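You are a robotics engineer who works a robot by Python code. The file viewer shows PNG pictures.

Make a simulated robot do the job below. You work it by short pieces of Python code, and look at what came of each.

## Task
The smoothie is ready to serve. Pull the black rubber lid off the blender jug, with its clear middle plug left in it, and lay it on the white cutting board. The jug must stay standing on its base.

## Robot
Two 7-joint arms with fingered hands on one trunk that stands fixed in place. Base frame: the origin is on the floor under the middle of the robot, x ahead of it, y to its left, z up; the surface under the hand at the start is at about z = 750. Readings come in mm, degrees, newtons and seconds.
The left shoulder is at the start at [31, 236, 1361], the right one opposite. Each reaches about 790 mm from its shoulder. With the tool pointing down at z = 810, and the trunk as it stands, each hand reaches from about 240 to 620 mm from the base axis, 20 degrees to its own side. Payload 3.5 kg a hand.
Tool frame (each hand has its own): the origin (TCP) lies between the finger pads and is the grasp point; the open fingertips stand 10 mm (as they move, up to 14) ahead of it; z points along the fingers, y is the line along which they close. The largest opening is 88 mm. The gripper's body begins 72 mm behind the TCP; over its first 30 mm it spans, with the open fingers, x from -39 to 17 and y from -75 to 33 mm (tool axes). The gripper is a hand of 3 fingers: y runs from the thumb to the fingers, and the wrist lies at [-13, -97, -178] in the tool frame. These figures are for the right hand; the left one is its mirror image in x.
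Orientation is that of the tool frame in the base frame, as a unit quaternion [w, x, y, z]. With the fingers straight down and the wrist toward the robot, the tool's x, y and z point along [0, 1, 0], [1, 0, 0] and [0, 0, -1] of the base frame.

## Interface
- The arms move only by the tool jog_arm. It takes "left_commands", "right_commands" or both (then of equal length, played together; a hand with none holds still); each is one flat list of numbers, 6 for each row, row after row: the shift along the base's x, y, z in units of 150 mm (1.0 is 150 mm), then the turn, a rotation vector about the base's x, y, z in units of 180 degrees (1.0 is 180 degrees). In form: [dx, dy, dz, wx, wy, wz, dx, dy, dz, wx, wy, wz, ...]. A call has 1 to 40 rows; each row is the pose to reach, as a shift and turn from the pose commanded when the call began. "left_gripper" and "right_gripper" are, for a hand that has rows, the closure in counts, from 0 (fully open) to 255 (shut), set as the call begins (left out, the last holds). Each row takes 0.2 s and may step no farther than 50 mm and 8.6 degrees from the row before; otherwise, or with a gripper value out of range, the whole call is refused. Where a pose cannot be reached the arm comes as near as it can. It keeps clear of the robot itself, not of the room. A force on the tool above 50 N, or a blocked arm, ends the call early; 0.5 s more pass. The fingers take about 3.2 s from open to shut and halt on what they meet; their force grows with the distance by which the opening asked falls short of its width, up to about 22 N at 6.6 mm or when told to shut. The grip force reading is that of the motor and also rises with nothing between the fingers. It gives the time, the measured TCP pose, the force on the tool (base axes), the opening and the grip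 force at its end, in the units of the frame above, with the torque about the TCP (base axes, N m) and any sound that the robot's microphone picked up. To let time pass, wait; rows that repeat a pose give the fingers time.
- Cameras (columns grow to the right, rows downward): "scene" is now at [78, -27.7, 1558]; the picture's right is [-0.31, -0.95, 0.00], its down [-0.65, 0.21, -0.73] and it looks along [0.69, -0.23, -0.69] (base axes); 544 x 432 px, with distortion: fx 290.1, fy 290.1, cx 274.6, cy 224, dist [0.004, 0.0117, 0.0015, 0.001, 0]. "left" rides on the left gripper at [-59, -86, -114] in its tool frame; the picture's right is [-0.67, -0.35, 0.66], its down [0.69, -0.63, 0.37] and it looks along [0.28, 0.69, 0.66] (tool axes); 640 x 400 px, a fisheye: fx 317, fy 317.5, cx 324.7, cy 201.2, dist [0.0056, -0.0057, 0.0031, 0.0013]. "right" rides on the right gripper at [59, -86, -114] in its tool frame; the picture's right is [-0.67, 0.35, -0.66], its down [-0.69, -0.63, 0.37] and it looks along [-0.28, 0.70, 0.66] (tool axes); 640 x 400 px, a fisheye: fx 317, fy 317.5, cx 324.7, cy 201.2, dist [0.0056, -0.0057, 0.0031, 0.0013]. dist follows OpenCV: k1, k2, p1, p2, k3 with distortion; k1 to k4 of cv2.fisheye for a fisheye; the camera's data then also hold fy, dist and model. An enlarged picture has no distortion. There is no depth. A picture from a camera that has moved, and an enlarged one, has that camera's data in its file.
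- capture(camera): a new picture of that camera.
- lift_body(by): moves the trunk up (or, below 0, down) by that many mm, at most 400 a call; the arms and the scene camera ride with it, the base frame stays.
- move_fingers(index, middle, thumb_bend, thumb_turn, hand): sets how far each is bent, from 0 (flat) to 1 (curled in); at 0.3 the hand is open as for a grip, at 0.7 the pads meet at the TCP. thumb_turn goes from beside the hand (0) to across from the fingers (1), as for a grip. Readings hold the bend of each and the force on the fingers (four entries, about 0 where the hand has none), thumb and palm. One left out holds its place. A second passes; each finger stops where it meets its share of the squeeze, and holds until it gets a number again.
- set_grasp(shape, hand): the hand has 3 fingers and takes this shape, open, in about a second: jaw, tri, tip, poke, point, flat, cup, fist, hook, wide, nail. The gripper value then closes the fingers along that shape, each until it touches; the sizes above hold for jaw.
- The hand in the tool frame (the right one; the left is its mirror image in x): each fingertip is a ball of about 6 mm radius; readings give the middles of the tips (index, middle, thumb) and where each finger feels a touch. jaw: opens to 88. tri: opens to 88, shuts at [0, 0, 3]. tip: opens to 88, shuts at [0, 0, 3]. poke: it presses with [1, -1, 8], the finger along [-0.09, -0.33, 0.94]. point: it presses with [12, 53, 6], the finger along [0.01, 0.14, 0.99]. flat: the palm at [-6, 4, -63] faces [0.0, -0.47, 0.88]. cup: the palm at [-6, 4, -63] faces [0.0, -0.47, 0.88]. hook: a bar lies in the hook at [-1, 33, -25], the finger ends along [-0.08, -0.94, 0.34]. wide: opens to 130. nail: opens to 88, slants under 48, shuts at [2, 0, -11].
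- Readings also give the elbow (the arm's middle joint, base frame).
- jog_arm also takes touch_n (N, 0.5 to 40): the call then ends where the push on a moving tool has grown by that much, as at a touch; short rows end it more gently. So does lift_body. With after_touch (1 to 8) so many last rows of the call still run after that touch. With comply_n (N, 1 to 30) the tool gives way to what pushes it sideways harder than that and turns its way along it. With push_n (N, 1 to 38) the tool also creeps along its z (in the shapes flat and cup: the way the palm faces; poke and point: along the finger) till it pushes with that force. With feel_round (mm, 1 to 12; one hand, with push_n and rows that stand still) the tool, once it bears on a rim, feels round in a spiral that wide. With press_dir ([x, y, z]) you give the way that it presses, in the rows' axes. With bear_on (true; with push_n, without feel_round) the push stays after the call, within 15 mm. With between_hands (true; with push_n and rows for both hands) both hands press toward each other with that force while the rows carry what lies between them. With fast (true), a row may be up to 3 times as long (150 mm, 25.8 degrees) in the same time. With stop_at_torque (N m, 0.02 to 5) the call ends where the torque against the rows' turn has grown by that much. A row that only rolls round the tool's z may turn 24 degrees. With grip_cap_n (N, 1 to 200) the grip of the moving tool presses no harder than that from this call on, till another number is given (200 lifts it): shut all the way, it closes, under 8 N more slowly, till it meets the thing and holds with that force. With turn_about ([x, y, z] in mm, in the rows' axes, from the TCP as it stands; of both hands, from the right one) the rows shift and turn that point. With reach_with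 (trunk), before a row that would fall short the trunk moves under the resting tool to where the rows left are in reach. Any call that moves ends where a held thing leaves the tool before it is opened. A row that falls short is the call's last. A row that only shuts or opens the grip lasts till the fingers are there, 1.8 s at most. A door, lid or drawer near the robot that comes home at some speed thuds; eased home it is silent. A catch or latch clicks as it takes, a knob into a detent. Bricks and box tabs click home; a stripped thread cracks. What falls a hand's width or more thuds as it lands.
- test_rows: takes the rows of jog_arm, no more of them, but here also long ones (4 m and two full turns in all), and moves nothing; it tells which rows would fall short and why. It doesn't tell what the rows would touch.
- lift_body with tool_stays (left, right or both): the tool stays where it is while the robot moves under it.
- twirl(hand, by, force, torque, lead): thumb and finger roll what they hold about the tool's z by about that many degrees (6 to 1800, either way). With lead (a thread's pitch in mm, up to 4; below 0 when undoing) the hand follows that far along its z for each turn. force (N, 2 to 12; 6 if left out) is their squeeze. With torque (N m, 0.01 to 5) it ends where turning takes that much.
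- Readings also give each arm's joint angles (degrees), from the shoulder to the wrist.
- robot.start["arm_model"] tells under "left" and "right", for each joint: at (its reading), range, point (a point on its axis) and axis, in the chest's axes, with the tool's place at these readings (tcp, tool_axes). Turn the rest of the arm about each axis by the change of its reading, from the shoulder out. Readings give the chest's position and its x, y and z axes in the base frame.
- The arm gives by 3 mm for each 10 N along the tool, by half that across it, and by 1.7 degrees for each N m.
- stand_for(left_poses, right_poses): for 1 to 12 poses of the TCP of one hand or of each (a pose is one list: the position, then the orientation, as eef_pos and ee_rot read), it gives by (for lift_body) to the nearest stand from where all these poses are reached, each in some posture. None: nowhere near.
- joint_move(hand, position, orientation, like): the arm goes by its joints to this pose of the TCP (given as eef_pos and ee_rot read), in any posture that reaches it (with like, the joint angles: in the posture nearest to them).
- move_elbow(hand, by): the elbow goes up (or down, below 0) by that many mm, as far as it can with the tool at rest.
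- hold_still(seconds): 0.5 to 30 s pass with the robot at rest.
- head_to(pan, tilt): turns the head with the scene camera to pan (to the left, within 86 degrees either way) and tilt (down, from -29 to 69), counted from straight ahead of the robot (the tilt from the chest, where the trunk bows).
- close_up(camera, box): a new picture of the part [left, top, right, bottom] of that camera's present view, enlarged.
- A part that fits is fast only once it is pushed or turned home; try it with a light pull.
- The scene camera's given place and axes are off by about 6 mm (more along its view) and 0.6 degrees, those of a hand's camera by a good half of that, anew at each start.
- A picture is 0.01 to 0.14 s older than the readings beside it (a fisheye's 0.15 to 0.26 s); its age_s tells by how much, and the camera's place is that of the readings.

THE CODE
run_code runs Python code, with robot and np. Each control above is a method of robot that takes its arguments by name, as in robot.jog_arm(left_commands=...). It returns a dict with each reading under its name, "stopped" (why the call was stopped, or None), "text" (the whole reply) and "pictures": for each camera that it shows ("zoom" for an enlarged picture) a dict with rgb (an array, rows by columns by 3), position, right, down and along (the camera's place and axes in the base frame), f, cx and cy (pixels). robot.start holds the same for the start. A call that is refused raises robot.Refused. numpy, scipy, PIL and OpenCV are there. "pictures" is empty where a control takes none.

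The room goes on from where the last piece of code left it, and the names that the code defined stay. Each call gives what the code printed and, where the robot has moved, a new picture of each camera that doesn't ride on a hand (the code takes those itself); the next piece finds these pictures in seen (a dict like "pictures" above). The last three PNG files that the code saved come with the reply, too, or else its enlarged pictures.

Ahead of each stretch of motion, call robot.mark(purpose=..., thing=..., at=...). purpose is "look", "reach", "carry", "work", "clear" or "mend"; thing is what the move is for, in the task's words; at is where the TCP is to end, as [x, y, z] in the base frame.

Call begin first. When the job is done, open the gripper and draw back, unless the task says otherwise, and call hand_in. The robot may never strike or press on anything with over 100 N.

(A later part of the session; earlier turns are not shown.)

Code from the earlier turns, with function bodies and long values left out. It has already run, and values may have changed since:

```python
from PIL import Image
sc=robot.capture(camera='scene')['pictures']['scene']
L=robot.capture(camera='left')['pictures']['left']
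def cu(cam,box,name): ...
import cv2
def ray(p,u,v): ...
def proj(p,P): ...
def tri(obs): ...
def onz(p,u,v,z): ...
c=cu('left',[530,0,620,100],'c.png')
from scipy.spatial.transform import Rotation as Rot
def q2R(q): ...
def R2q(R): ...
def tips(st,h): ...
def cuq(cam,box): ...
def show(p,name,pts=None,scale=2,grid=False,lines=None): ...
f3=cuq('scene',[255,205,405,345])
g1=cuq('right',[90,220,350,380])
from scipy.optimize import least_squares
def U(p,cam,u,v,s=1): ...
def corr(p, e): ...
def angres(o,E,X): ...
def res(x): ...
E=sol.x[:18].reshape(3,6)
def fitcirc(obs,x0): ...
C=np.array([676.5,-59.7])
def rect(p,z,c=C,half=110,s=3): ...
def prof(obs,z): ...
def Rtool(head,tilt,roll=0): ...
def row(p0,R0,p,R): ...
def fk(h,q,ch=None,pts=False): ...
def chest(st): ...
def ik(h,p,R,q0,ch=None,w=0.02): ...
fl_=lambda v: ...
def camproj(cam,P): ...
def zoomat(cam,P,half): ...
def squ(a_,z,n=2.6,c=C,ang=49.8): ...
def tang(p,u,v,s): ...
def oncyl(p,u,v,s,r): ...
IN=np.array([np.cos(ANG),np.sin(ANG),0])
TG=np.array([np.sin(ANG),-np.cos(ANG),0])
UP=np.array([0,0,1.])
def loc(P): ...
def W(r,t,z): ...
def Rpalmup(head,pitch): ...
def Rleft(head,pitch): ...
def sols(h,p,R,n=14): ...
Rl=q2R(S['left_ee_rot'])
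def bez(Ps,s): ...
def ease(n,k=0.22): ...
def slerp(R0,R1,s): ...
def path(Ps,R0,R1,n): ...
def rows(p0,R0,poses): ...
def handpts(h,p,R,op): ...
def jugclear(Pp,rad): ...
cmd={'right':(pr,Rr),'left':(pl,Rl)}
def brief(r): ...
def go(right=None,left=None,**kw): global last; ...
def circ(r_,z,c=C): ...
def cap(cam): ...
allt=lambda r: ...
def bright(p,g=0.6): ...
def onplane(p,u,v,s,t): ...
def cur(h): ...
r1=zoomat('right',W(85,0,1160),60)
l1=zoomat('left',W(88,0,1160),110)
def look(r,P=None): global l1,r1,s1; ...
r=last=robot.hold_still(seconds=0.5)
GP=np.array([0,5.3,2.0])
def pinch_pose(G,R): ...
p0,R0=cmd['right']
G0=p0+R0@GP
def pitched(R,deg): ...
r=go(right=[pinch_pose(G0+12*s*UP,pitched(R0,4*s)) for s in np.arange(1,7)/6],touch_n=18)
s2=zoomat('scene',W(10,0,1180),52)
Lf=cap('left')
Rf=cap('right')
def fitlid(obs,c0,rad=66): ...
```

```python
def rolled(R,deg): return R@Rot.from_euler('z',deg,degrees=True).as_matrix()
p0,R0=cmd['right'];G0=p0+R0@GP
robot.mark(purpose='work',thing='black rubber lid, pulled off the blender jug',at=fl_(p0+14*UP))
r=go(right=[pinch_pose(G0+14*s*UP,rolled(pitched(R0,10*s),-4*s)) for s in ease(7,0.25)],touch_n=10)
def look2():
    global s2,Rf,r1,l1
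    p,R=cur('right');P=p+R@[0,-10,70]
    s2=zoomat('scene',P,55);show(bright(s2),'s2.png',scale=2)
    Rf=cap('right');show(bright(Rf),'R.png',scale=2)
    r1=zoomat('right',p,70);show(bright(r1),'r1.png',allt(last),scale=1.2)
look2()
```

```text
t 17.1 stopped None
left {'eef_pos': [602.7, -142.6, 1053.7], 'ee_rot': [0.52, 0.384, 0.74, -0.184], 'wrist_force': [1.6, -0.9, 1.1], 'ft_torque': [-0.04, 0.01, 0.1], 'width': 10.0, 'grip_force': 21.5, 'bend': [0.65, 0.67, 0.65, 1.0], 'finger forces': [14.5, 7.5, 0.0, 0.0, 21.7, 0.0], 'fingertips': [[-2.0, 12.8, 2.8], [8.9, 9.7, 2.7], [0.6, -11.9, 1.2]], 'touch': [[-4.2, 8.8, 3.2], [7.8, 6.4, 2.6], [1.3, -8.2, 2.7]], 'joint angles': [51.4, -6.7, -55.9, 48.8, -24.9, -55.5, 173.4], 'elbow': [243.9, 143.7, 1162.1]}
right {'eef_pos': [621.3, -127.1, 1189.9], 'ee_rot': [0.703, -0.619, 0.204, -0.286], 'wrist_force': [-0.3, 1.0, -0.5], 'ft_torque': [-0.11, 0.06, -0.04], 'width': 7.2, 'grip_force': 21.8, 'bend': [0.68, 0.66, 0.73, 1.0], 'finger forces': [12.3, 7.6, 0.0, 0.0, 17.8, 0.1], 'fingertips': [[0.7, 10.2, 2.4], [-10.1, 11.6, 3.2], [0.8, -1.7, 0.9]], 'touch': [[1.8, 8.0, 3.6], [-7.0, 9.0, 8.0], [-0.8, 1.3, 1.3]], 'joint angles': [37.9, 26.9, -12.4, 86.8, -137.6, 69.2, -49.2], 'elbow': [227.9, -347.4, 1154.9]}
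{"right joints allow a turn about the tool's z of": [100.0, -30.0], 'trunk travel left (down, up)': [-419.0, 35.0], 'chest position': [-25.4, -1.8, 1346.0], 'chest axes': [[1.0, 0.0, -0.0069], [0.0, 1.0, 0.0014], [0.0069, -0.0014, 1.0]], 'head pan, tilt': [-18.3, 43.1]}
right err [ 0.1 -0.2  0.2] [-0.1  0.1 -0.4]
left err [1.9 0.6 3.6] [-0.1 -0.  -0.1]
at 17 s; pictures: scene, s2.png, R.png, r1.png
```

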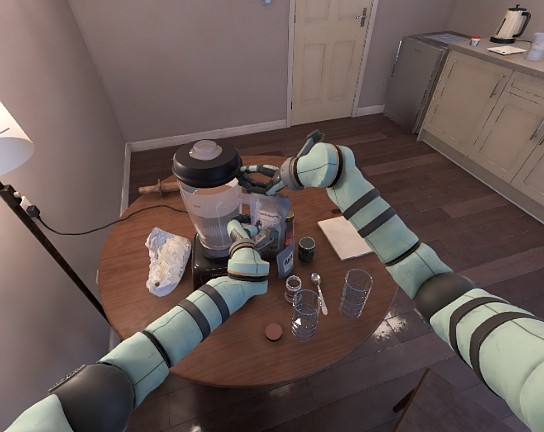

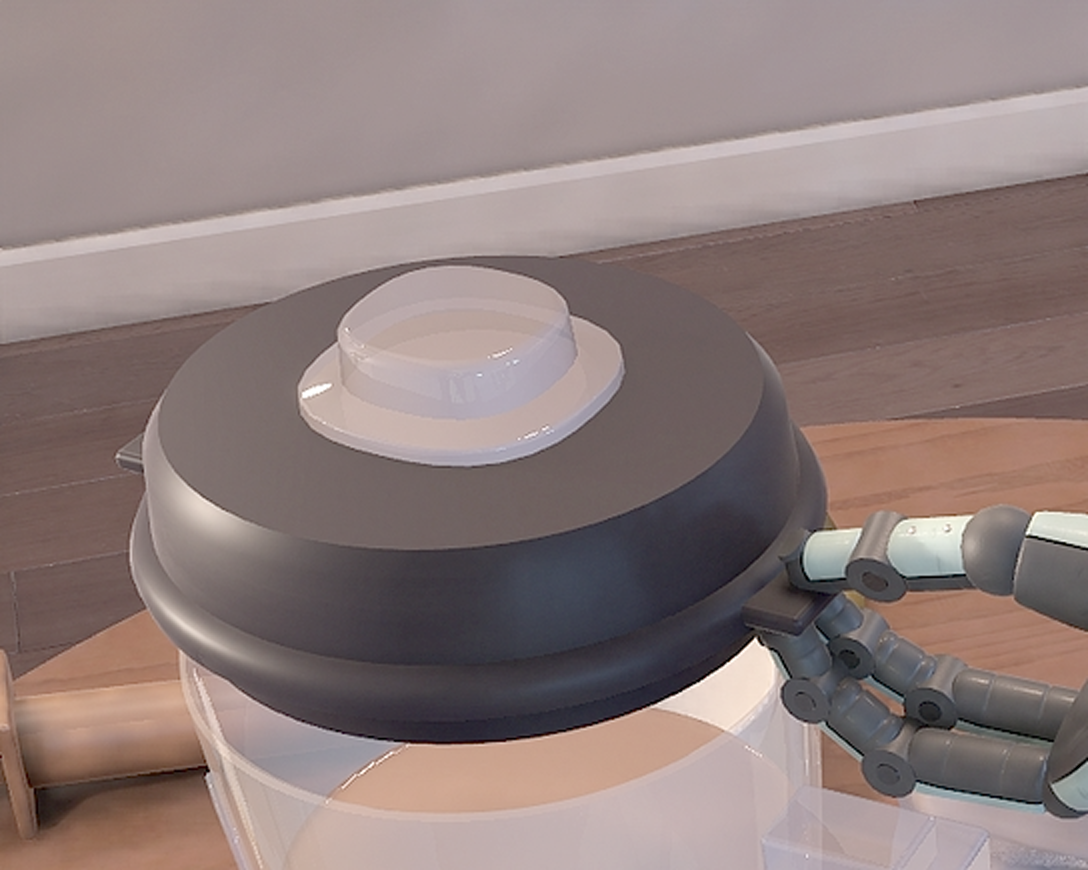

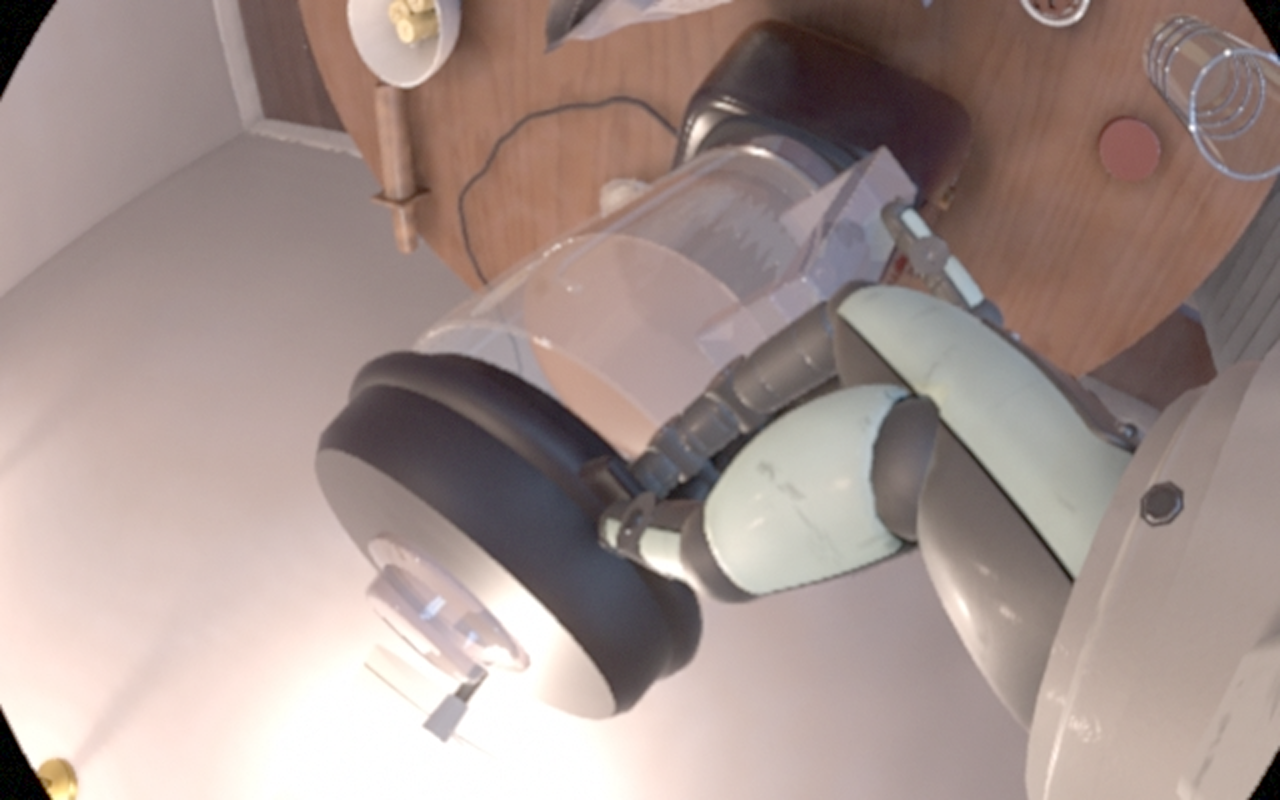

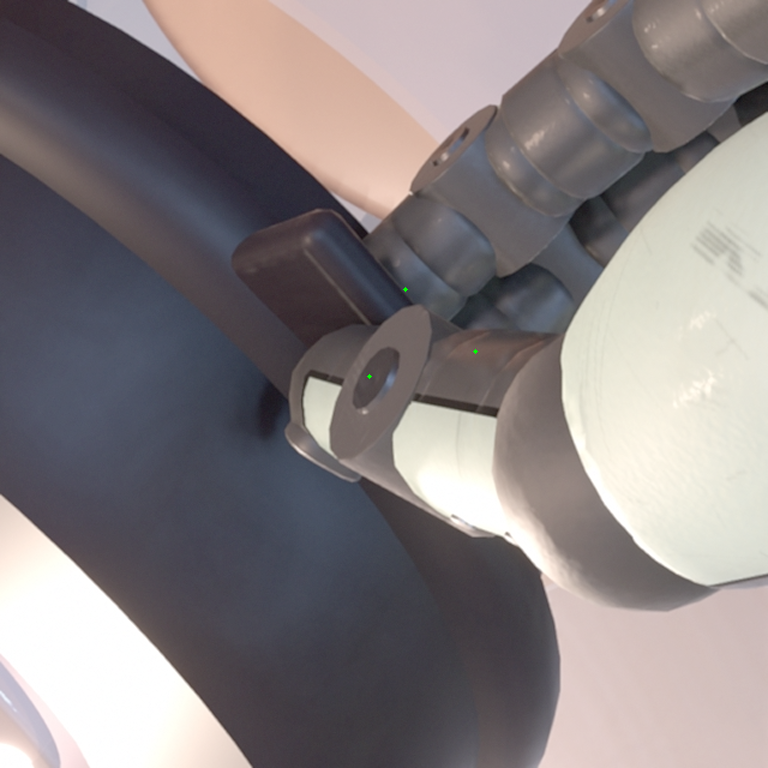

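```python
lc,ln=fitlid([(s2,2,[(158,420),(185,483),(280,535),(390,550),(520,535),(650,488),(735,425),(763,365),(740,320),(620,266),(500,255),(250,310)]),
 (Rf,2,[(318,462),(338,450),(390,468),(460,515),(535,585),(595,660),(614,703),(595,718),(530,704),(345,545)])],np.r_[C,1215])
Rf0=Rf;r10=r1
scn=cap('scene')
print('lamp base',onz(scn,143,370,15), 'pole switch',tri([(scn,8,190),(Lf,168/2,58/2)]))
print('shade',tri([(scn,33,150),(corr(L,E[1]),113,93)]))
print('bag L',onz(scn,148,288,770),onz(scn,157,228,790),'table near',onz(scn,245,388,750))
print('cacao top',tri([(scn,291,197),(Rf,548/2,50/2)]))
q0,Q0=cmd['left'];parkL=np.array([495,175,1280.]);QL=slerp(Q0,Rl,0.35)
n=18;ss=ease(n,0.3)
pL=[(bez([q0,q0-110*Q0[:,2]+[-14,-12,0],[470,40,1180],parkL],s),slerp(Q0,QL,max(0,(s-.15)/.85))) for s in ss]
for p_,R_ in pL[:10]:
    a2,r2=handpts('left',p_,R_,23);a2=np.vstack([a2,p_+R_@[7,41,-27]]);r2=np.r_[r2,7];print(loc(p_),round(jugclear(a2,r2)))
print(robot.test_rows(left_commands=rows(q0,Q0,pL))['text'])
```

```text
centre [ 678.   -60.9 1216.7] [  -0.     2.  1216.7] n [ 0.015 -0.047  0.999] tilt in/tg [-1.5  2.4] res 2.6
in tool: centre [  1.2 -13.3  90.2] droop,roll [7.2 6.2]
lamp base [809.207 433.908  15.   ] pole switch (array([ 838.85 ,  418.715, 1103.438]), array([7.358, 7.358]))
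shade (array([ 390.2  ,  118.505, 1407.26 ]), array([9.449, 9.449]))
bag L [705.003 190.936 770.   ] [951.133 150.293 790.   ] table near [339.724 -29.323 750.   ]
cacao top (array([ 644.42 , -229.127, 1119.226]), array([41.91, 41.91]))
[ 112.7   -6.2 1051.1] -2
[ 113.  -13. 1054.] 0
[ 113.   -24.5 1059.2] 6
[ 112.1  -40.7 1067. ] 15
[ 109.4  -61.6 1078. ] 27
[ 103.8  -86.6 1092.5] 40
[  95.8 -111.6 1108.4] 52
[  85.3 -136.2 1125.5] 65
[  72.4 -160.3 1143.7] 80
[  57.2 -183.7 1163.1] 97
every row is in reach
left fingertips at the last pose, as now bent (base frame): [[507.0, 178.0, 1283.0], [503.0, 185.0, 1275.0], [485.0, 170.0, 1278.0]]
at 17 s; pictures: scene
```

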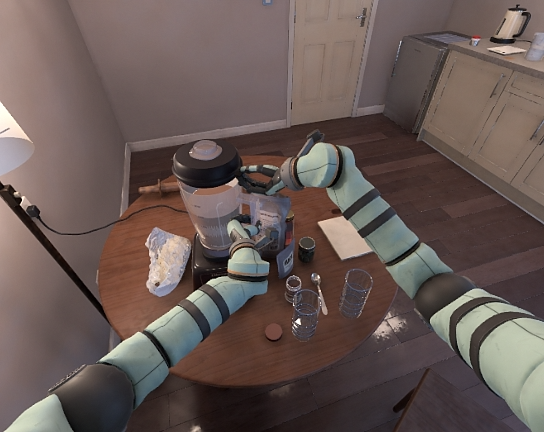

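```python
robot.mark(purpose='clear',thing='blender jug',at=fl_(parkL))
n=15;ss=ease(n,0.35)
pL=[(bez([q0,q0-110*Q0[:,2]+[-14,-12,0],[470,40,1180],parkL],s),slerp(Q0,QL,max(0,(s-.15)/.85))) for s in ss]
r=go(left=[(q0,Q0)]*2+pL,left_gripper=190)
look2()
d=np.concatenate([Rf0['rgb'][150:400,130:400],Rf['rgb'][150:400,130:400],(np.abs(Rf0['rgb'].astype(int)-Rf['rgb'])*3).clip(0,255).astype(np.uint8)[150:400,130:400]],1)
Image.fromarray(cv2.resize(d,None,fx=1.8,fy=1.8)).save('d.png')
```

```text
t 22.4 stopped None
left {'eef_pos': [495.6, 176.2, 1280.8], 'ee_rot': [0.354, 0.522, 0.765, -0.127], 'wrist_force': [0.3, -0.5, -0.2], 'ft_torque': [-0.01, 0.01, 0.01], 'width': 22.6, 'grip_force': 0.0, 'bend': [0.6, 0.59, 0.6, 1.0], 'finger forces': [0.1, 0.0, 0.0, 0.0, 0.0, 0.0], 'fingertips': [[-5.8, 16.7, 2.8], [8.6, 16.5, 2.9], [-0.1, -17.8, 3.6]], 'joint angles': [38.6, 50.8, -17.0, 128.3, 64.7, -95.8, 119.5], 'elbow': [204.7, 446.4, 1223.9]}
right {'eef_pos': [621.8, -125.1, 1190.4], 'ee_rot': [0.703, -0.619, 0.202, -0.285], 'wrist_force': [-0.2, 0.8, -1.3], 'ft_torque': [-0.1, 0.07, -0.02], 'width': 6.4, 'grip_force': 21.7, 'bend': [0.67, 0.66, 0.73, 1.0], 'finger forces': [11.2, 8.4, 0.1, 0.1, 17.6, 0.0], 'fingertips': [[5.3, 10.4, 3.2], [-10.1, 11.6, 3.2], [-0.1, -2.7, 0.8]], 'touch': [[4.8, 8.3, 4.6], [-12.6, 8.6, 8.0], [-0.6, 1.6, 0.1]], 'joint angles': [37.9, 26.9, -12.4, 86.7, -137.5, 69.2, -49.2], 'elbow': [227.9, -347.4, 1154.9]}
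{"left joints allow a turn about the tool's z of": [60.0, -30.0], 'trunk travel left (down, up)': [-419.0, 35.0], 'chest position': [-26.1, 1.2, 1346.3], 'chest axes': [[1.0, 0.0, -0.0065], [0.0, 1.0, -0.0002], [0.0065, 0.0002, 1.0]], 'head pan, tilt': [-18.3, 43.1]}
right err [0.6 1.8 0.7] [-0.1 -0.  -0.2]
left err [0.6 1.2 0.8] [-0.4 -0.   0. ]
at 22 s; pictures: scene, R.png, r1.png, d.png
```

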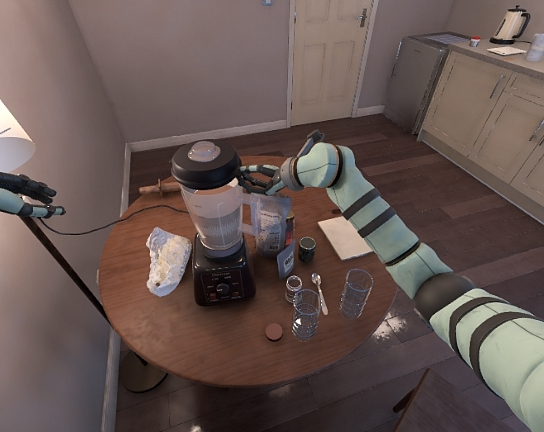

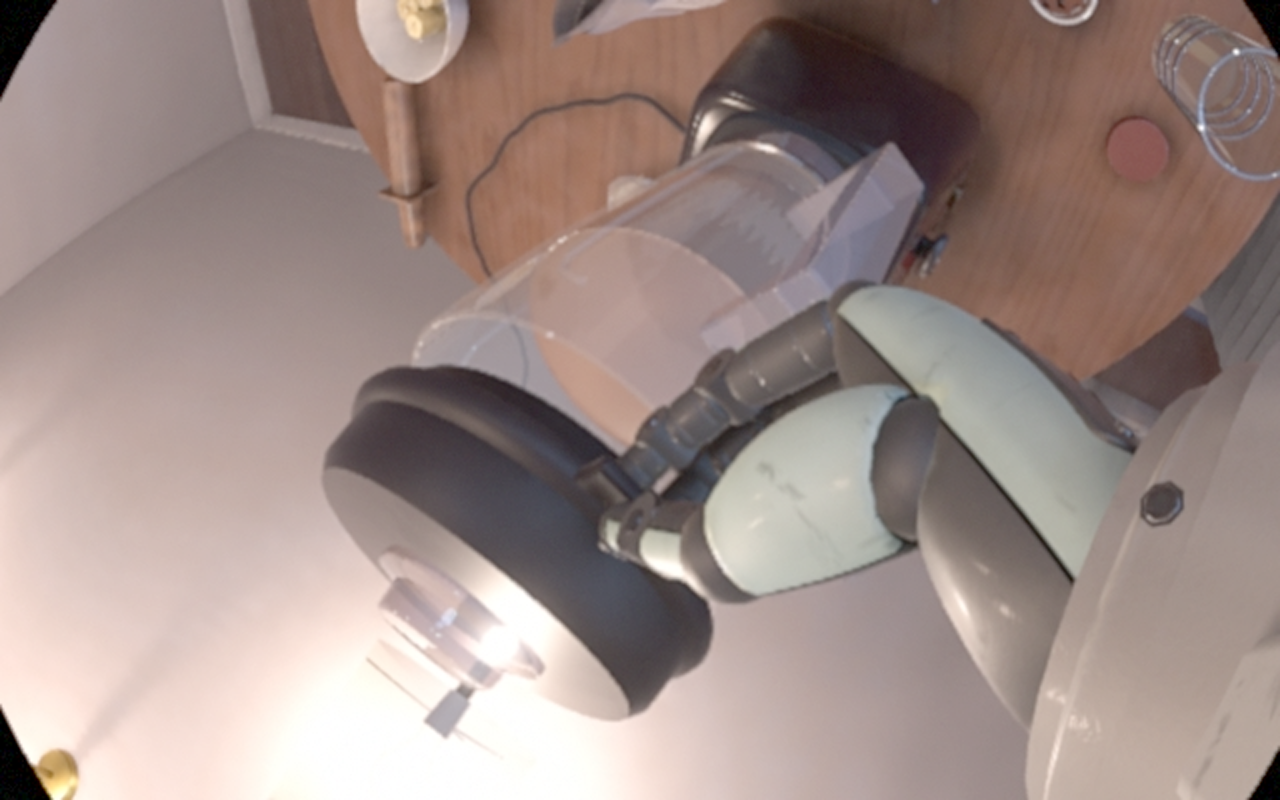

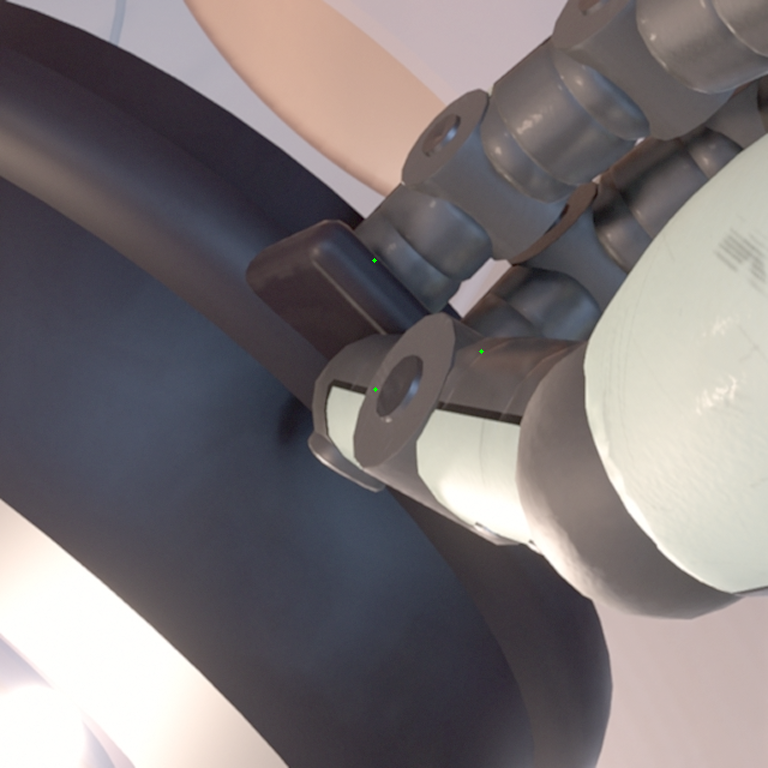

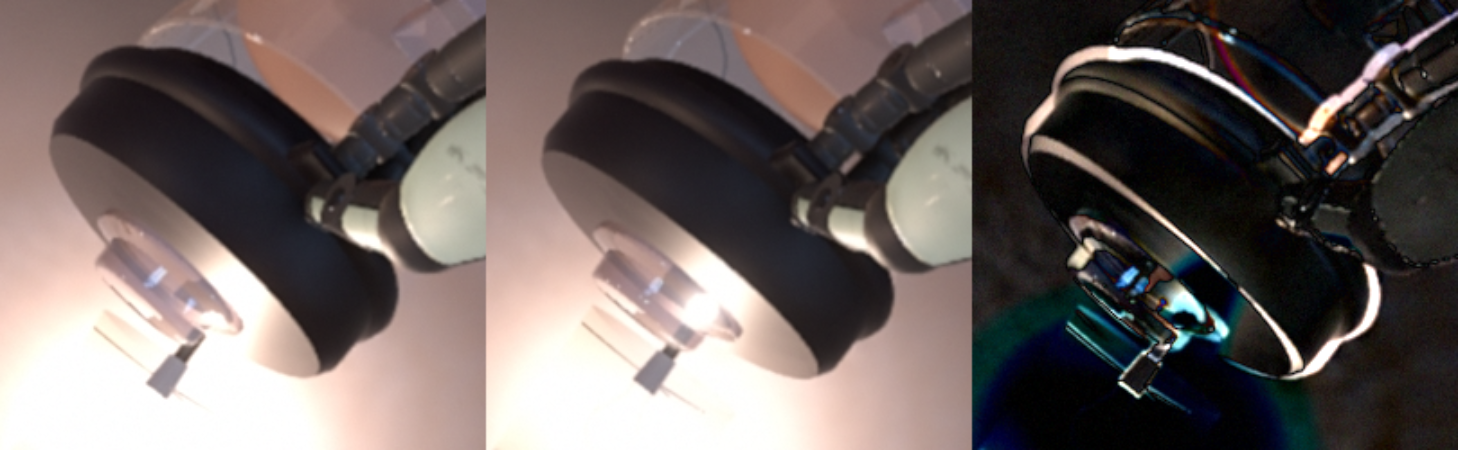

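```python
p,R=cur('right')
s3=zoomat('scene',p,20);show(bright(s3,0.5),'s3.png',allt(last),scale=2)
r3=zoomat('right',p+R@[5,5,0],45);show(bright(r3,0.5),'r3.png',allt(last),scale=1.5)
show(bright(s2),'s2.png',scale=2)
```

```text
at 22 s; pictures: s3.png, r3.png, s2.png
```

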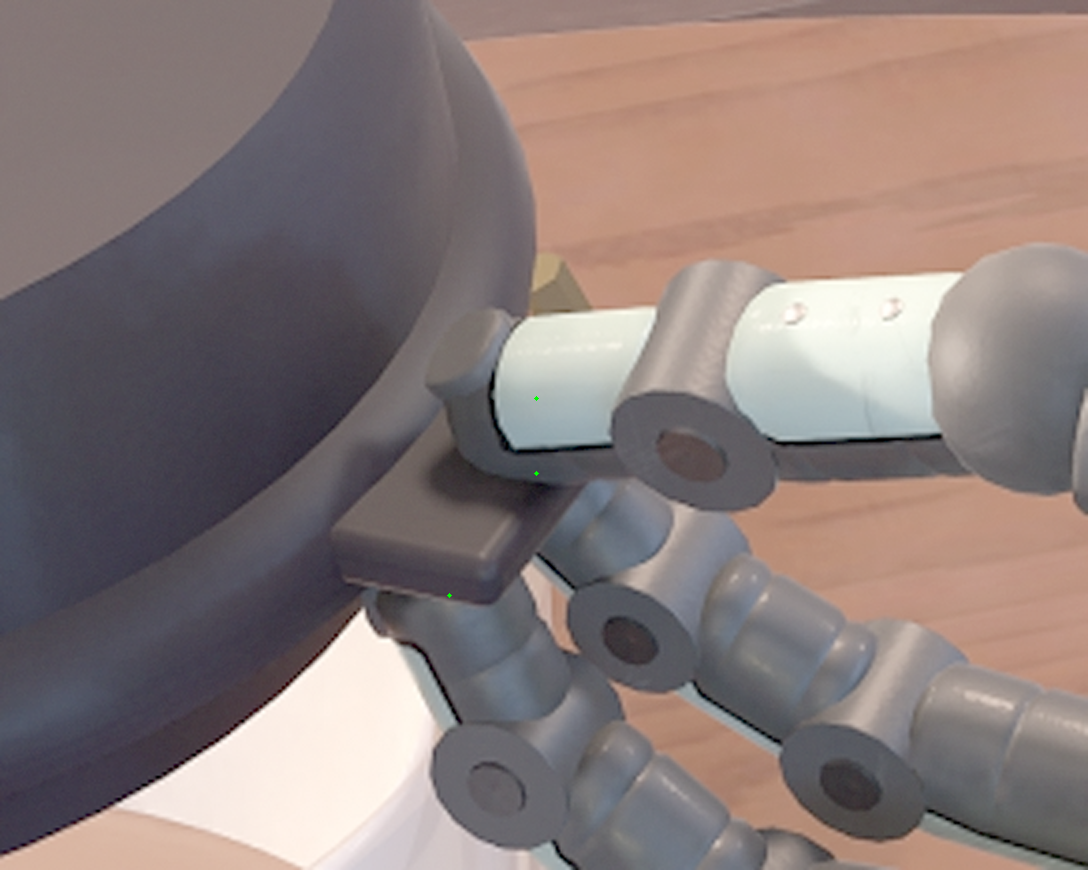

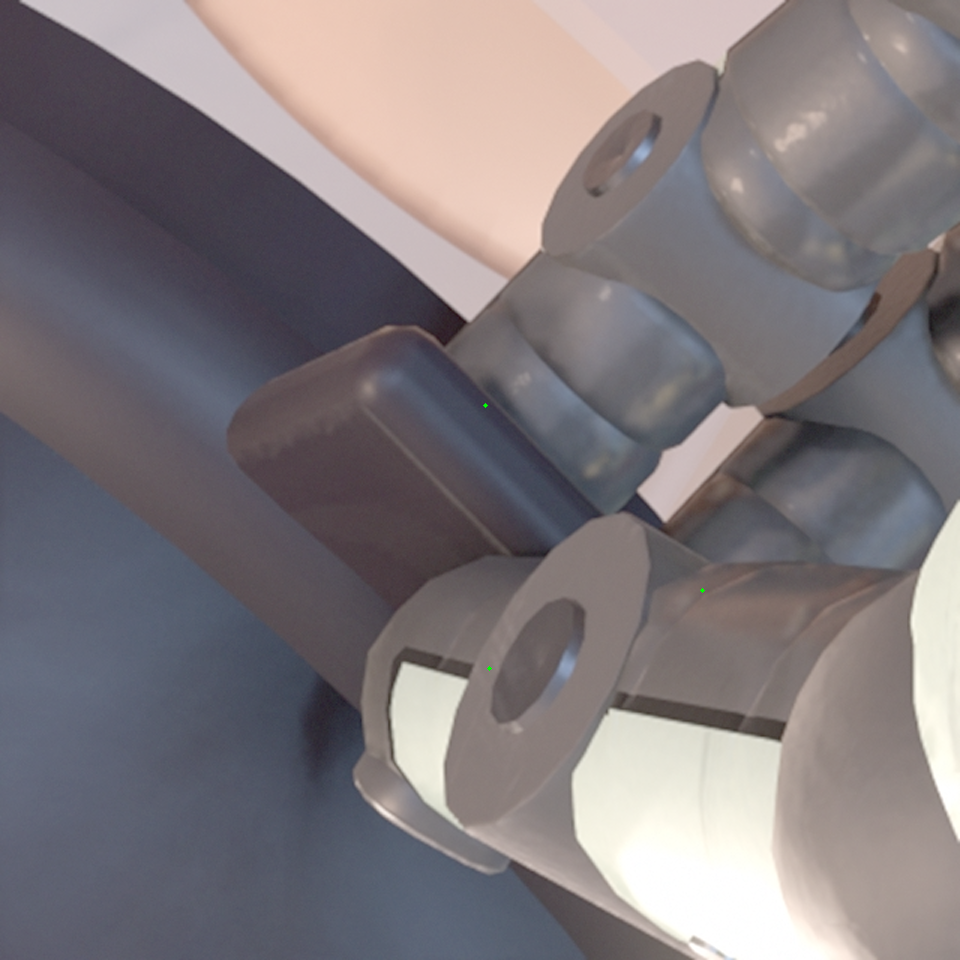

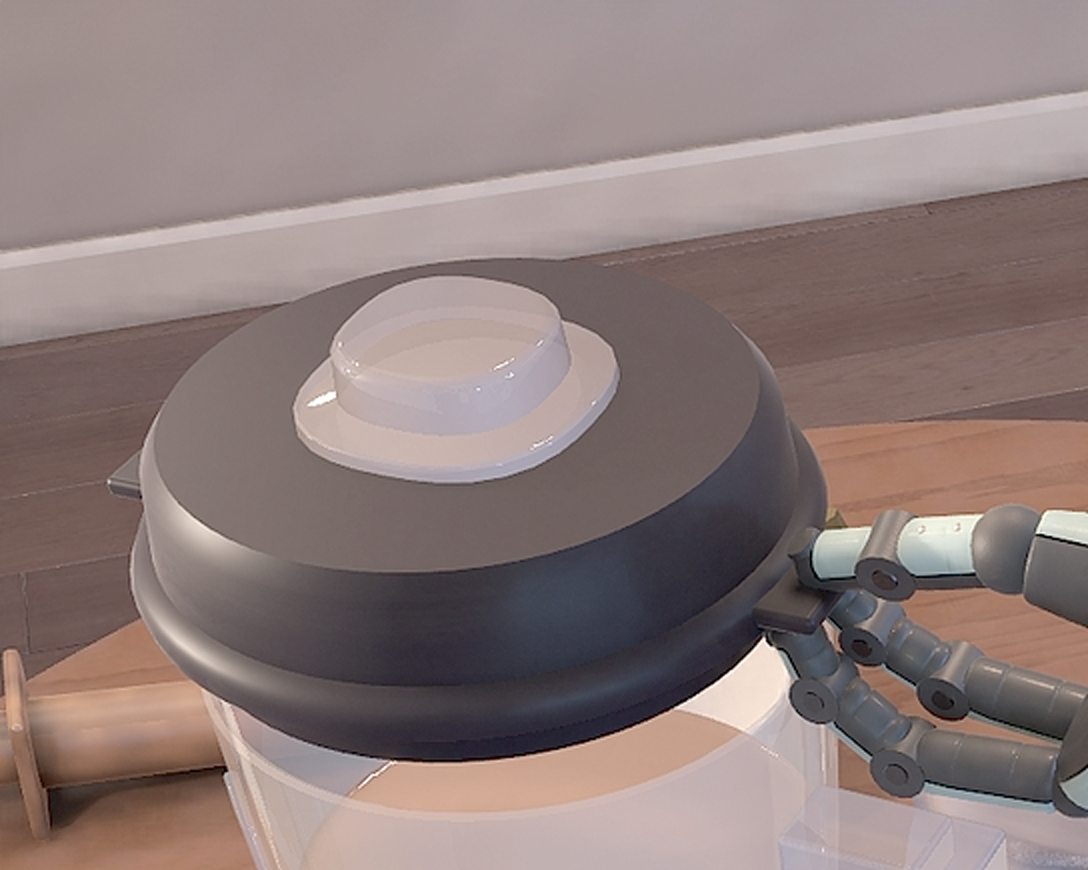

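```python
lc,ln=fitlid([(s2,2,[(153,440),(180,505),(270,557),(370,572),(510,553),(640,503),(730,430),(759,365),(737,325),(620,268),(500,258),(250,318)]),
 (Rf,2,[(324,478),(345,467),(400,485),(470,528),(540,588),(605,660),(630,705),(612,720),(545,707),(355,565)])],np.r_[C,1215])
p,R=cur('right')
def toolray(pic,u,v,s,y):
    o,d=ray(pic,(u+.5)/s-.5,(v+.5)/s-.5);o=(o-p)@R;d=d@R;return (o+d*(y-o[1])/d[1]).round(1)
print('tab corners top',toolray(s3,493,566,2,2.5),toolray(r3,365,390,1.5,2.5),'root',toolray(s3,332,532,2,4),toolray(r3,232,445,1.5,4))
F3=corr(f3,E[0]);G1=corr(g1,E[2]);C_=corr(c,E[1])
for zz in (758,762):
    print(zz,[onz(F3,u/2,v/2,zz).round(0) for u,v in [(468,105),(665,60),(831,279),(617,339)]],[onz(G1,u/1.5,v/1.5,zz).round(0) for u,v in [(820,229),(910,314),(724,395)]],onz(C_,481,160,zz).round(0))
o,d=ray(F3,617/2,349/2);P=onz(F3,617/2,337/2,760);k=((P[:2]-o[:2])@d[:2])/(d[:2]@d[:2]);print('board bottom if top 760',(o+k*d).round(1))
```

```text
centre [ 674.   -55.  1216.7] [  -2.    -4.9 1216.7] n [-0.015 -0.028  1.   ] tilt in/tg [-1.8  0.4] res 3.8
in tool: centre [ -4.3 -13.2  90.2] droop,roll [6.9 4.4]
tab corners top [-14.3   2.5  -2.7] [12.9  2.5 -1.1] root [-15.6   4.   10.9] [12.6  4.  10.9]
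758 [array([ 823., -443.,  758.]), array([ 822., -582.,  758.]), array([ 625., -581.,  758.]), array([ 624., -444.,  758.])] [array([ 821., -443.,  758.]), array([ 822., -582.,  758.]), array([ 624., -442.,  758.])] [ 823. -581.  758.]
762 [array([ 819., -441.,  762.]), array([ 818., -579.,  762.]), array([ 622., -578.,  762.]), array([ 621., -442.,  762.])] [array([ 818., -441.,  762.]), array([ 819., -579.,  762.]), array([ 622., -440.,  762.])] [ 821. -577.  762.]
board bottom if top 760 [ 623.  -444.7  750.1]
at 22 s; pictures: none, as the robot has not moved
```

```python
scn=cap('scene')
pts=np.array([onz(scn,u,v,750)[:2] for u,v in [(245,387),(330,362),(380,322),(401,265),(385,205),(99,280),(120,335),(170,372)]])
so=least_squares(lambda x:np.hypot(*(pts-x[:2]).T)-x[2],[800,-150,500]);TB=so.x;print('table',TB,np.abs(so.fun).max())
def Rh(head,pitch,roll=-4): return rolled(Rpalmup(head,pitch),roll)
p0,R0=cmd['right']
HEAD=8.0
PA=np.array([628,-527,1212.]);RA=Rh(HEAD,-2)
pR=[(bez([p0,p0+[-4,-35,28],PA+[-5,130,4],PA],s),slerp(R0,RA,s)) for s in ease(18,0.35)]
print(robot.test_rows(right_commands=rows(p0,R0,pR))['text'])
print(robot.stand_for(right_poses=[[630,-527,810]+R2q(Rh(HEAD,3)),[627,-527,782]+R2q(Rh(HEAD,24))])['text'])
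robot.mark(purpose='carry',thing='black rubber lid to the white cutting board',at=[627.,-526.,784.])
r=go(right=pR)
Rf1=Rf;look2()
```

```text
table [ 881.604 -196.049  557.458] 8.32845679366551
every row is in reach
right fingertips at the last pose, as now bent (base frame): [[632.0, -532.0, 1203.0], [630.0, -517.0, 1201.0], [629.0, -525.0, 1214.0]]
by: -400.0
t 26.3 stopped None
left {'eef_pos': [494.2, 174.9, 1282.0], 'ee_rot': [0.354, 0.522, 0.765, -0.127], 'wrist_force': [0.0, -0.5, 0.2], 'ft_torque': [0.0, 0.02, 0.0], 'width': 22.6, 'grip_force': 0.1, 'bend': [0.6, 0.59, 0.6, 1.0], 'finger forces': [0.1, 0.1, 0.1, 0.1, 0.1, 0.0], 'fingertips': [[-5.8, 16.7, 2.8], [8.6, 16.5, 2.9], [-0.1, -17.8, 3.6]], 'joint angles': [38.8, 50.8, -17.0, 128.2, 64.9, -95.9, 119.5], 'elbow': [203.6, 446.0, 1222.3]}
right {'eef_pos': [629.3, -525.6, 1211.8], 'ee_rot': [-0.526, 0.538, -0.437, 0.492], 'wrist_force': [-0.5, 0.5, -2.2], 'ft_torque': [0.0, 0.14, 0.01], 'width': 6.4, 'grip_force': 22.5, 'bend': [0.67, 0.66, 0.73, 1.0], 'finger forces': [11.0, 8.5, 0.0, 0.1, 17.6, 0.0], 'fingertips': [[5.3, 10.4, 3.2], [-10.1, 11.6, 3.2], [-0.1, -2.7, 0.8]], 'touch': [[5.3, 8.1, 4.0], [-10.8, 9.5, 8.7], [-1.7, 1.3, 1.0]], 'joint angles': [32.8, 49.9, 8.4, 70.1, -142.6, 70.5, -42.3], 'elbow': [182.8, -457.2, 1209.7]}
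{"right joints allow a turn about the tool's z of": [60.0, -30.0], 'trunk travel left (down, up)': [-419.0, 35.0], 'chest position': [-25.0, -1.6, 1346.1], 'chest axes': [[1.0, 0.0, -0.0065], [0.0, 1.0, 0.0008], [0.0065, -0.0008, 1.0]], 'head pan, tilt': [-18.3, 43.1]}
right err [ 1.3  1.4 -0.2] [ 0.  -0.2 -0.2]
left err [-0.8 -0.1  2. ] [-0.4 -0.   0. ]
at 26 s; pictures: scene, s2.png, R.png, r1.png
```

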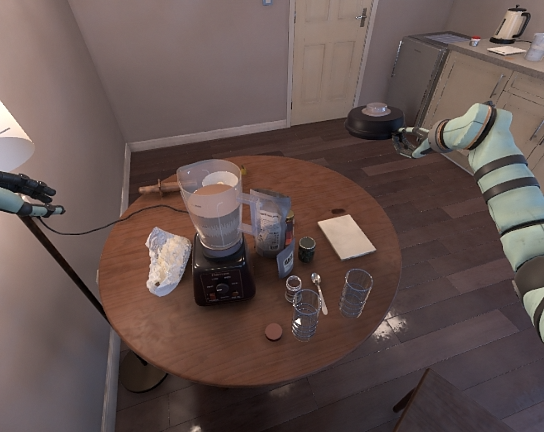

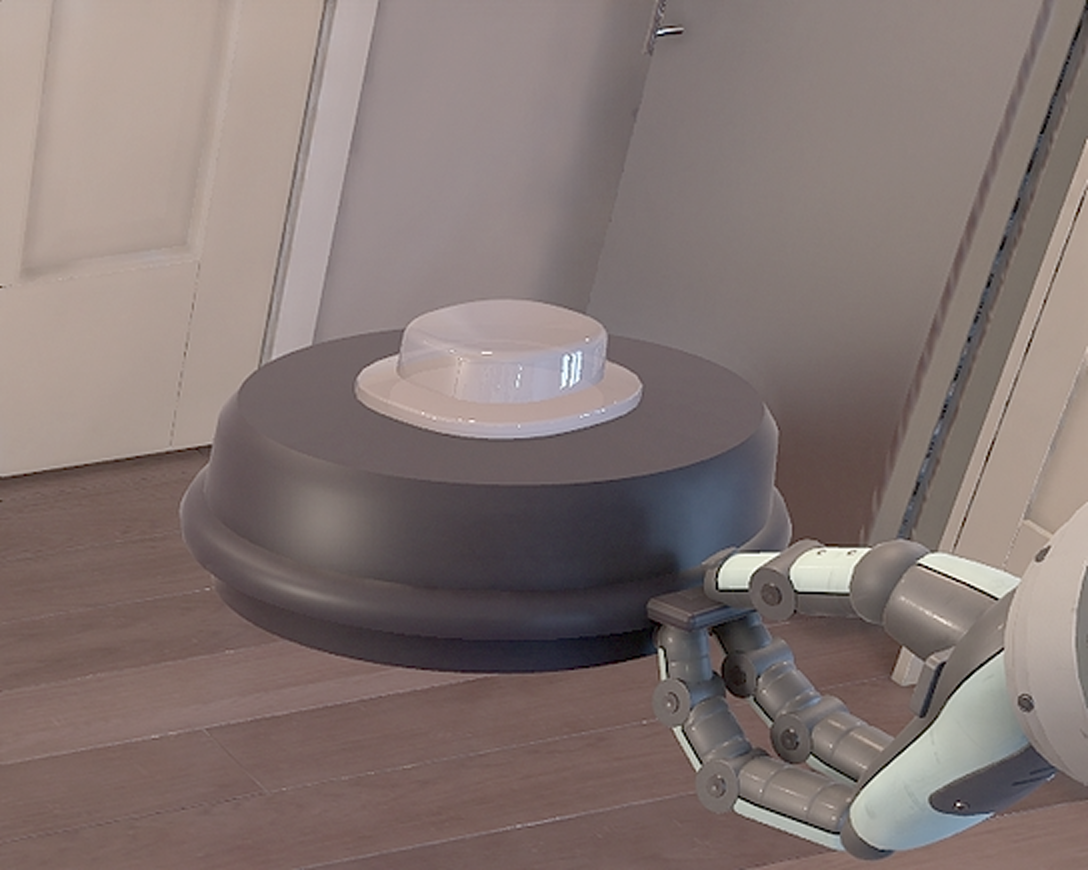

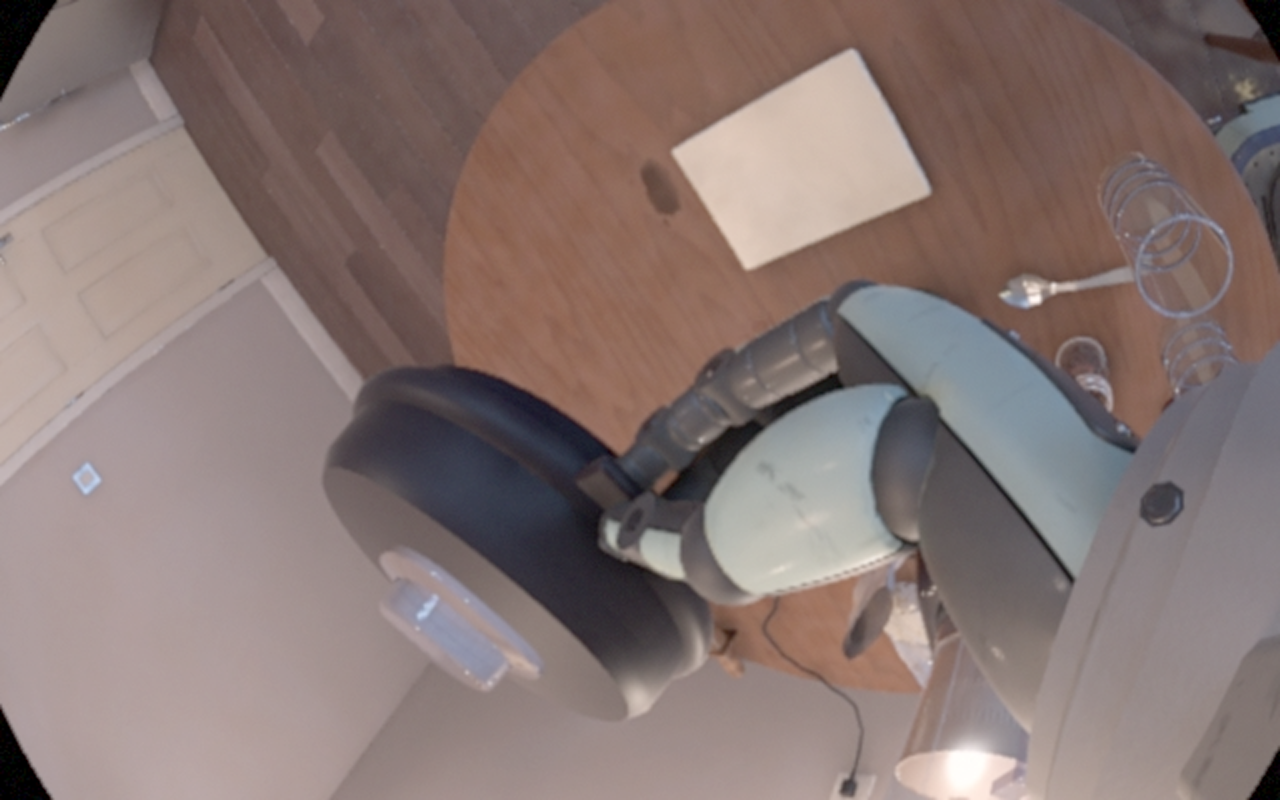

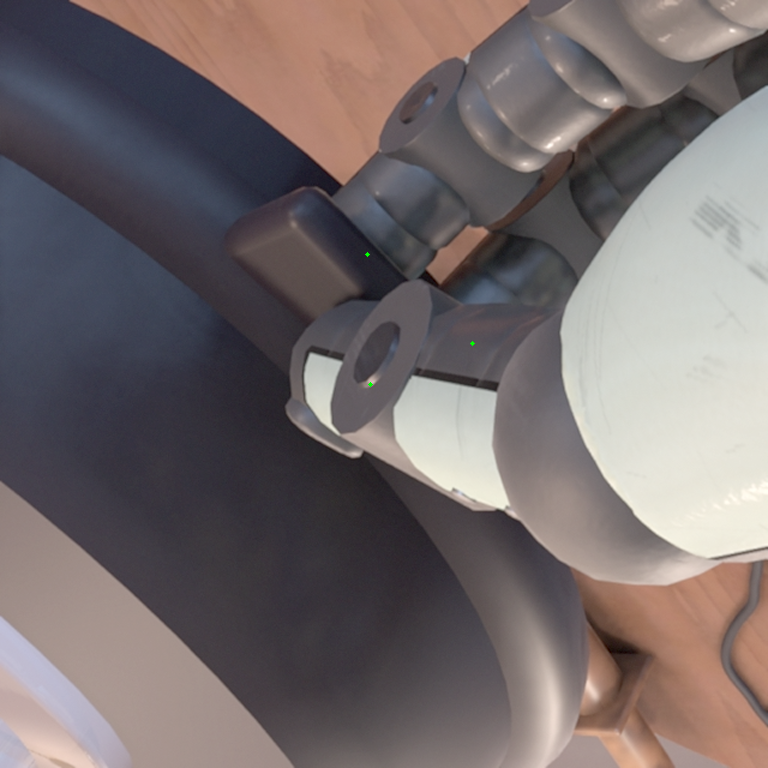

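```python
scn=cap('scene')
print('chair corner',tri([(corr(sc,E[0]),428,369),(G1,543/1.5,905/1.5)]),'foot',tri([(corr(sc,E[0]),396,409),(G1,390/1.5,825/1.5)]))
Rf=cap('right')
print([onz(Rf,u/2,v/2,760).round(0) for u,v in [(748,270),(671,152),(855,48),(932,193)]])
print([tri([(Rf,u/2,v/2),(F3,a_/2,b_/2)])[0].round(1) for (u,v),(a_,b_) in zip([(748,270),(671,152),(855,48),(932,193)],[(468,105),(665,60),(831,279),(617,339)])])
ch_=corr(cuq('scene',[344,272,544,432]),E[0]);show(bright(ch_),'ch.png',scale=1.5)
show(bright(cap('left')),'L.png',scale=1.5)
```

```text
chair corner (array([ 294.825, -674.195,  430.808]), array([0.186, 0.186])) foot (array([ 276.802, -661.108,    3.255]), array([5.469, 5.469]))
[array([ 816., -445.,  760.]), array([ 818., -583.,  760.]), array([ 618., -583.,  760.]), array([ 619., -445.,  760.])]
[array([ 820. , -443.3,  758.2]), array([ 821. , -582.3,  757.3]), array([ 620.7, -581.2,  759.6]), array([ 620.7, -443.7,  759.6])]
at 26 s; pictures: ch.png, L.png
```

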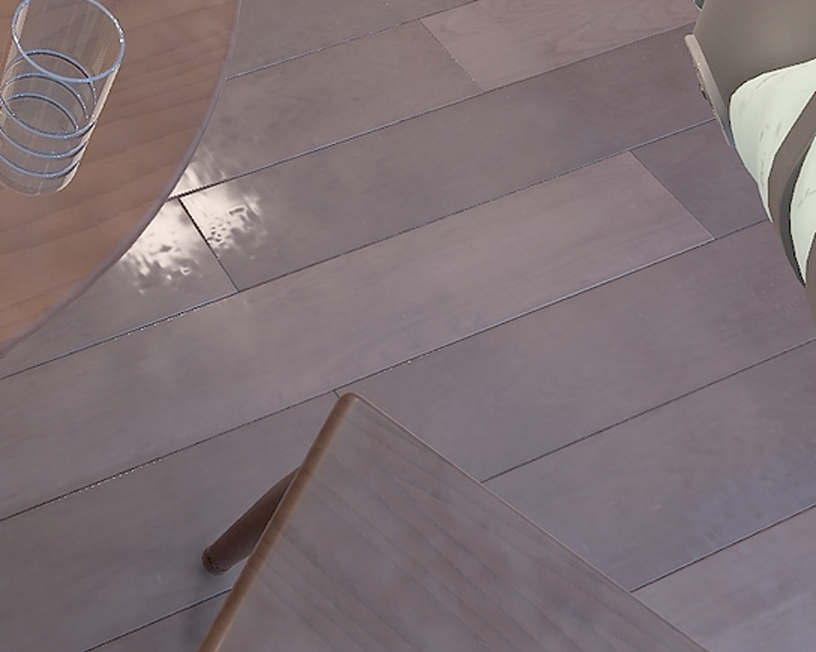

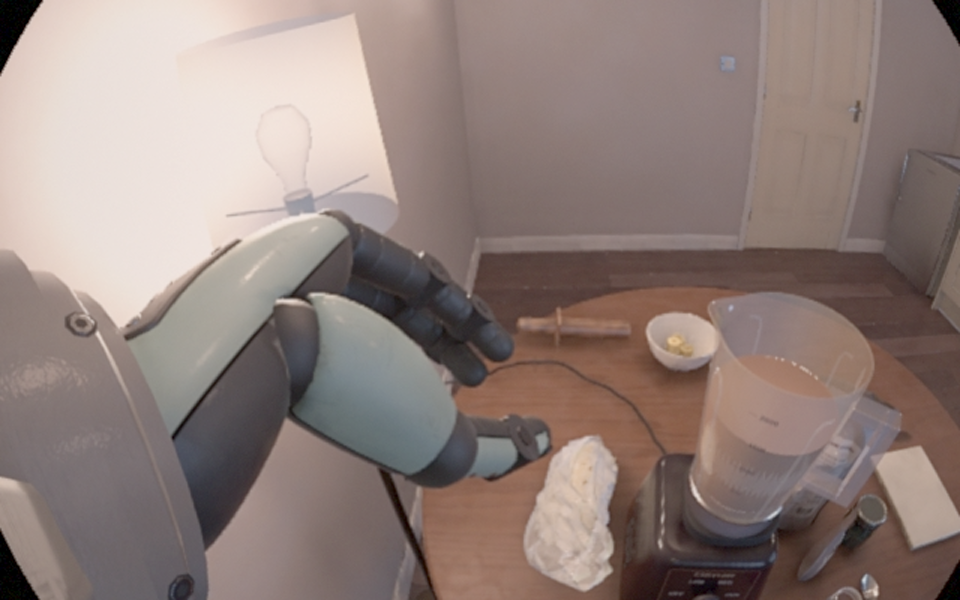

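```python
wl=[onz(scn,u,v,0).round(0) for u,v in [(131,153),(126,215),(115,425)]];print(wl)
robot.mark(purpose='carry',thing='black rubber lid to the white cutting board',at=[627.,-526.,784.])
if min(w[1] for w in wl)>560:
    r=last=robot.lift_body(by=-350);brief(r)
    for h in cmd: cmd[h]=cur(h)
    look2()
```

```text
[array([3076.,  554.,    0.]), array([2081.,  566.,    0.]), array([615., 555.,   0.])]
at 26 s; pictures: none, as the robot has not moved
```

```python
robot.mark(purpose='carry',thing='black rubber lid to the white cutting board',at=[627.,-526.,784.])
r=last=robot.lift_body(by=-300);brief(r)
for h in cmd: cmd[h]=cur(h)
look2()
p0,R0=cmd['right']
print(robot.test_rows(right_commands=rows(p0,R0,[(np.array([631,-525,860.]),Rh(HEAD,0)),(np.array([633,-525,810.]),Rh(HEAD,3)),(np.array([629,-526,782.]),Rh(HEAD,24))]))['text'])
```

```text
t 30.7 stopped None
left {'eef_pos': [504.2, 173.8, 958.0], 'ee_rot': [0.337, 0.519, 0.773, -0.138], 'wrist_force': [-0.1, -0.8, 1.1], 'ft_torque': [0.03, -0.02, 0.01], 'width': 22.6, 'grip_force': 0.1, 'bend': [0.6, 0.59, 0.6, 1.0], 'finger forces': [0.0, 0.0, 0.0, 0.0, 0.0, 0.0], 'fingertips': [[-5.8, 16.7, 2.8], [8.6, 16.5, 2.9], [-0.1, -17.8, 3.6]], 'joint angles': [49.6, 68.6, -12.7, 144.1, 74.4, -99.7, 136.8], 'elbow': [261.6, 489.9, 946.0]}
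right {'eef_pos': [626.7, -525.3, 914.3], 'ee_rot': [-0.524, 0.538, -0.437, 0.494], 'wrist_force': [-0.2, 0.3, -2.0], 'ft_torque': [-0.05, 0.12, 0.01], 'width': 6.5, 'grip_force': 22.0, 'bend': [0.68, 0.66, 0.73, 1.0], 'finger forces': [12.2, 7.8, 0.1, 0.0, 18.1, 0.0], 'fingertips': [[6.6, 9.3, 1.8], [-10.1, 11.6, 3.2], [-0.3, -3.6, 1.1]], 'touch': [[7.5, 6.7, 4.2], [-11.9, 8.6, 7.8], [0.7, 0.0, 1.1]], 'joint angles': [17.6, 80.2, 7.9, 92.8, -115.7, 49.8, -15.5], 'elbow': [154.5, -533.2, 968.8]}
{'trunk travel left (down, up)': [-119.0, 335.0], 'chest position': [61.0, -0.9, 1033.7], 'chest axes': [[0.9562, 0.0003, -0.2929], [0.0, 1.0, 0.0009], [0.2929, -0.0008, 0.9562]], 'head pan, tilt': [-18.3, 43.1]}
every row is in reach
right fingertips at the last pose, as now bent (base frame): [[629.0, -534.0, 770.0], [627.0, -518.0, 768.0], [633.0, -527.0, 782.0]]
at 31 s; pictures: scene, s2.png, R.png, r1.png
```

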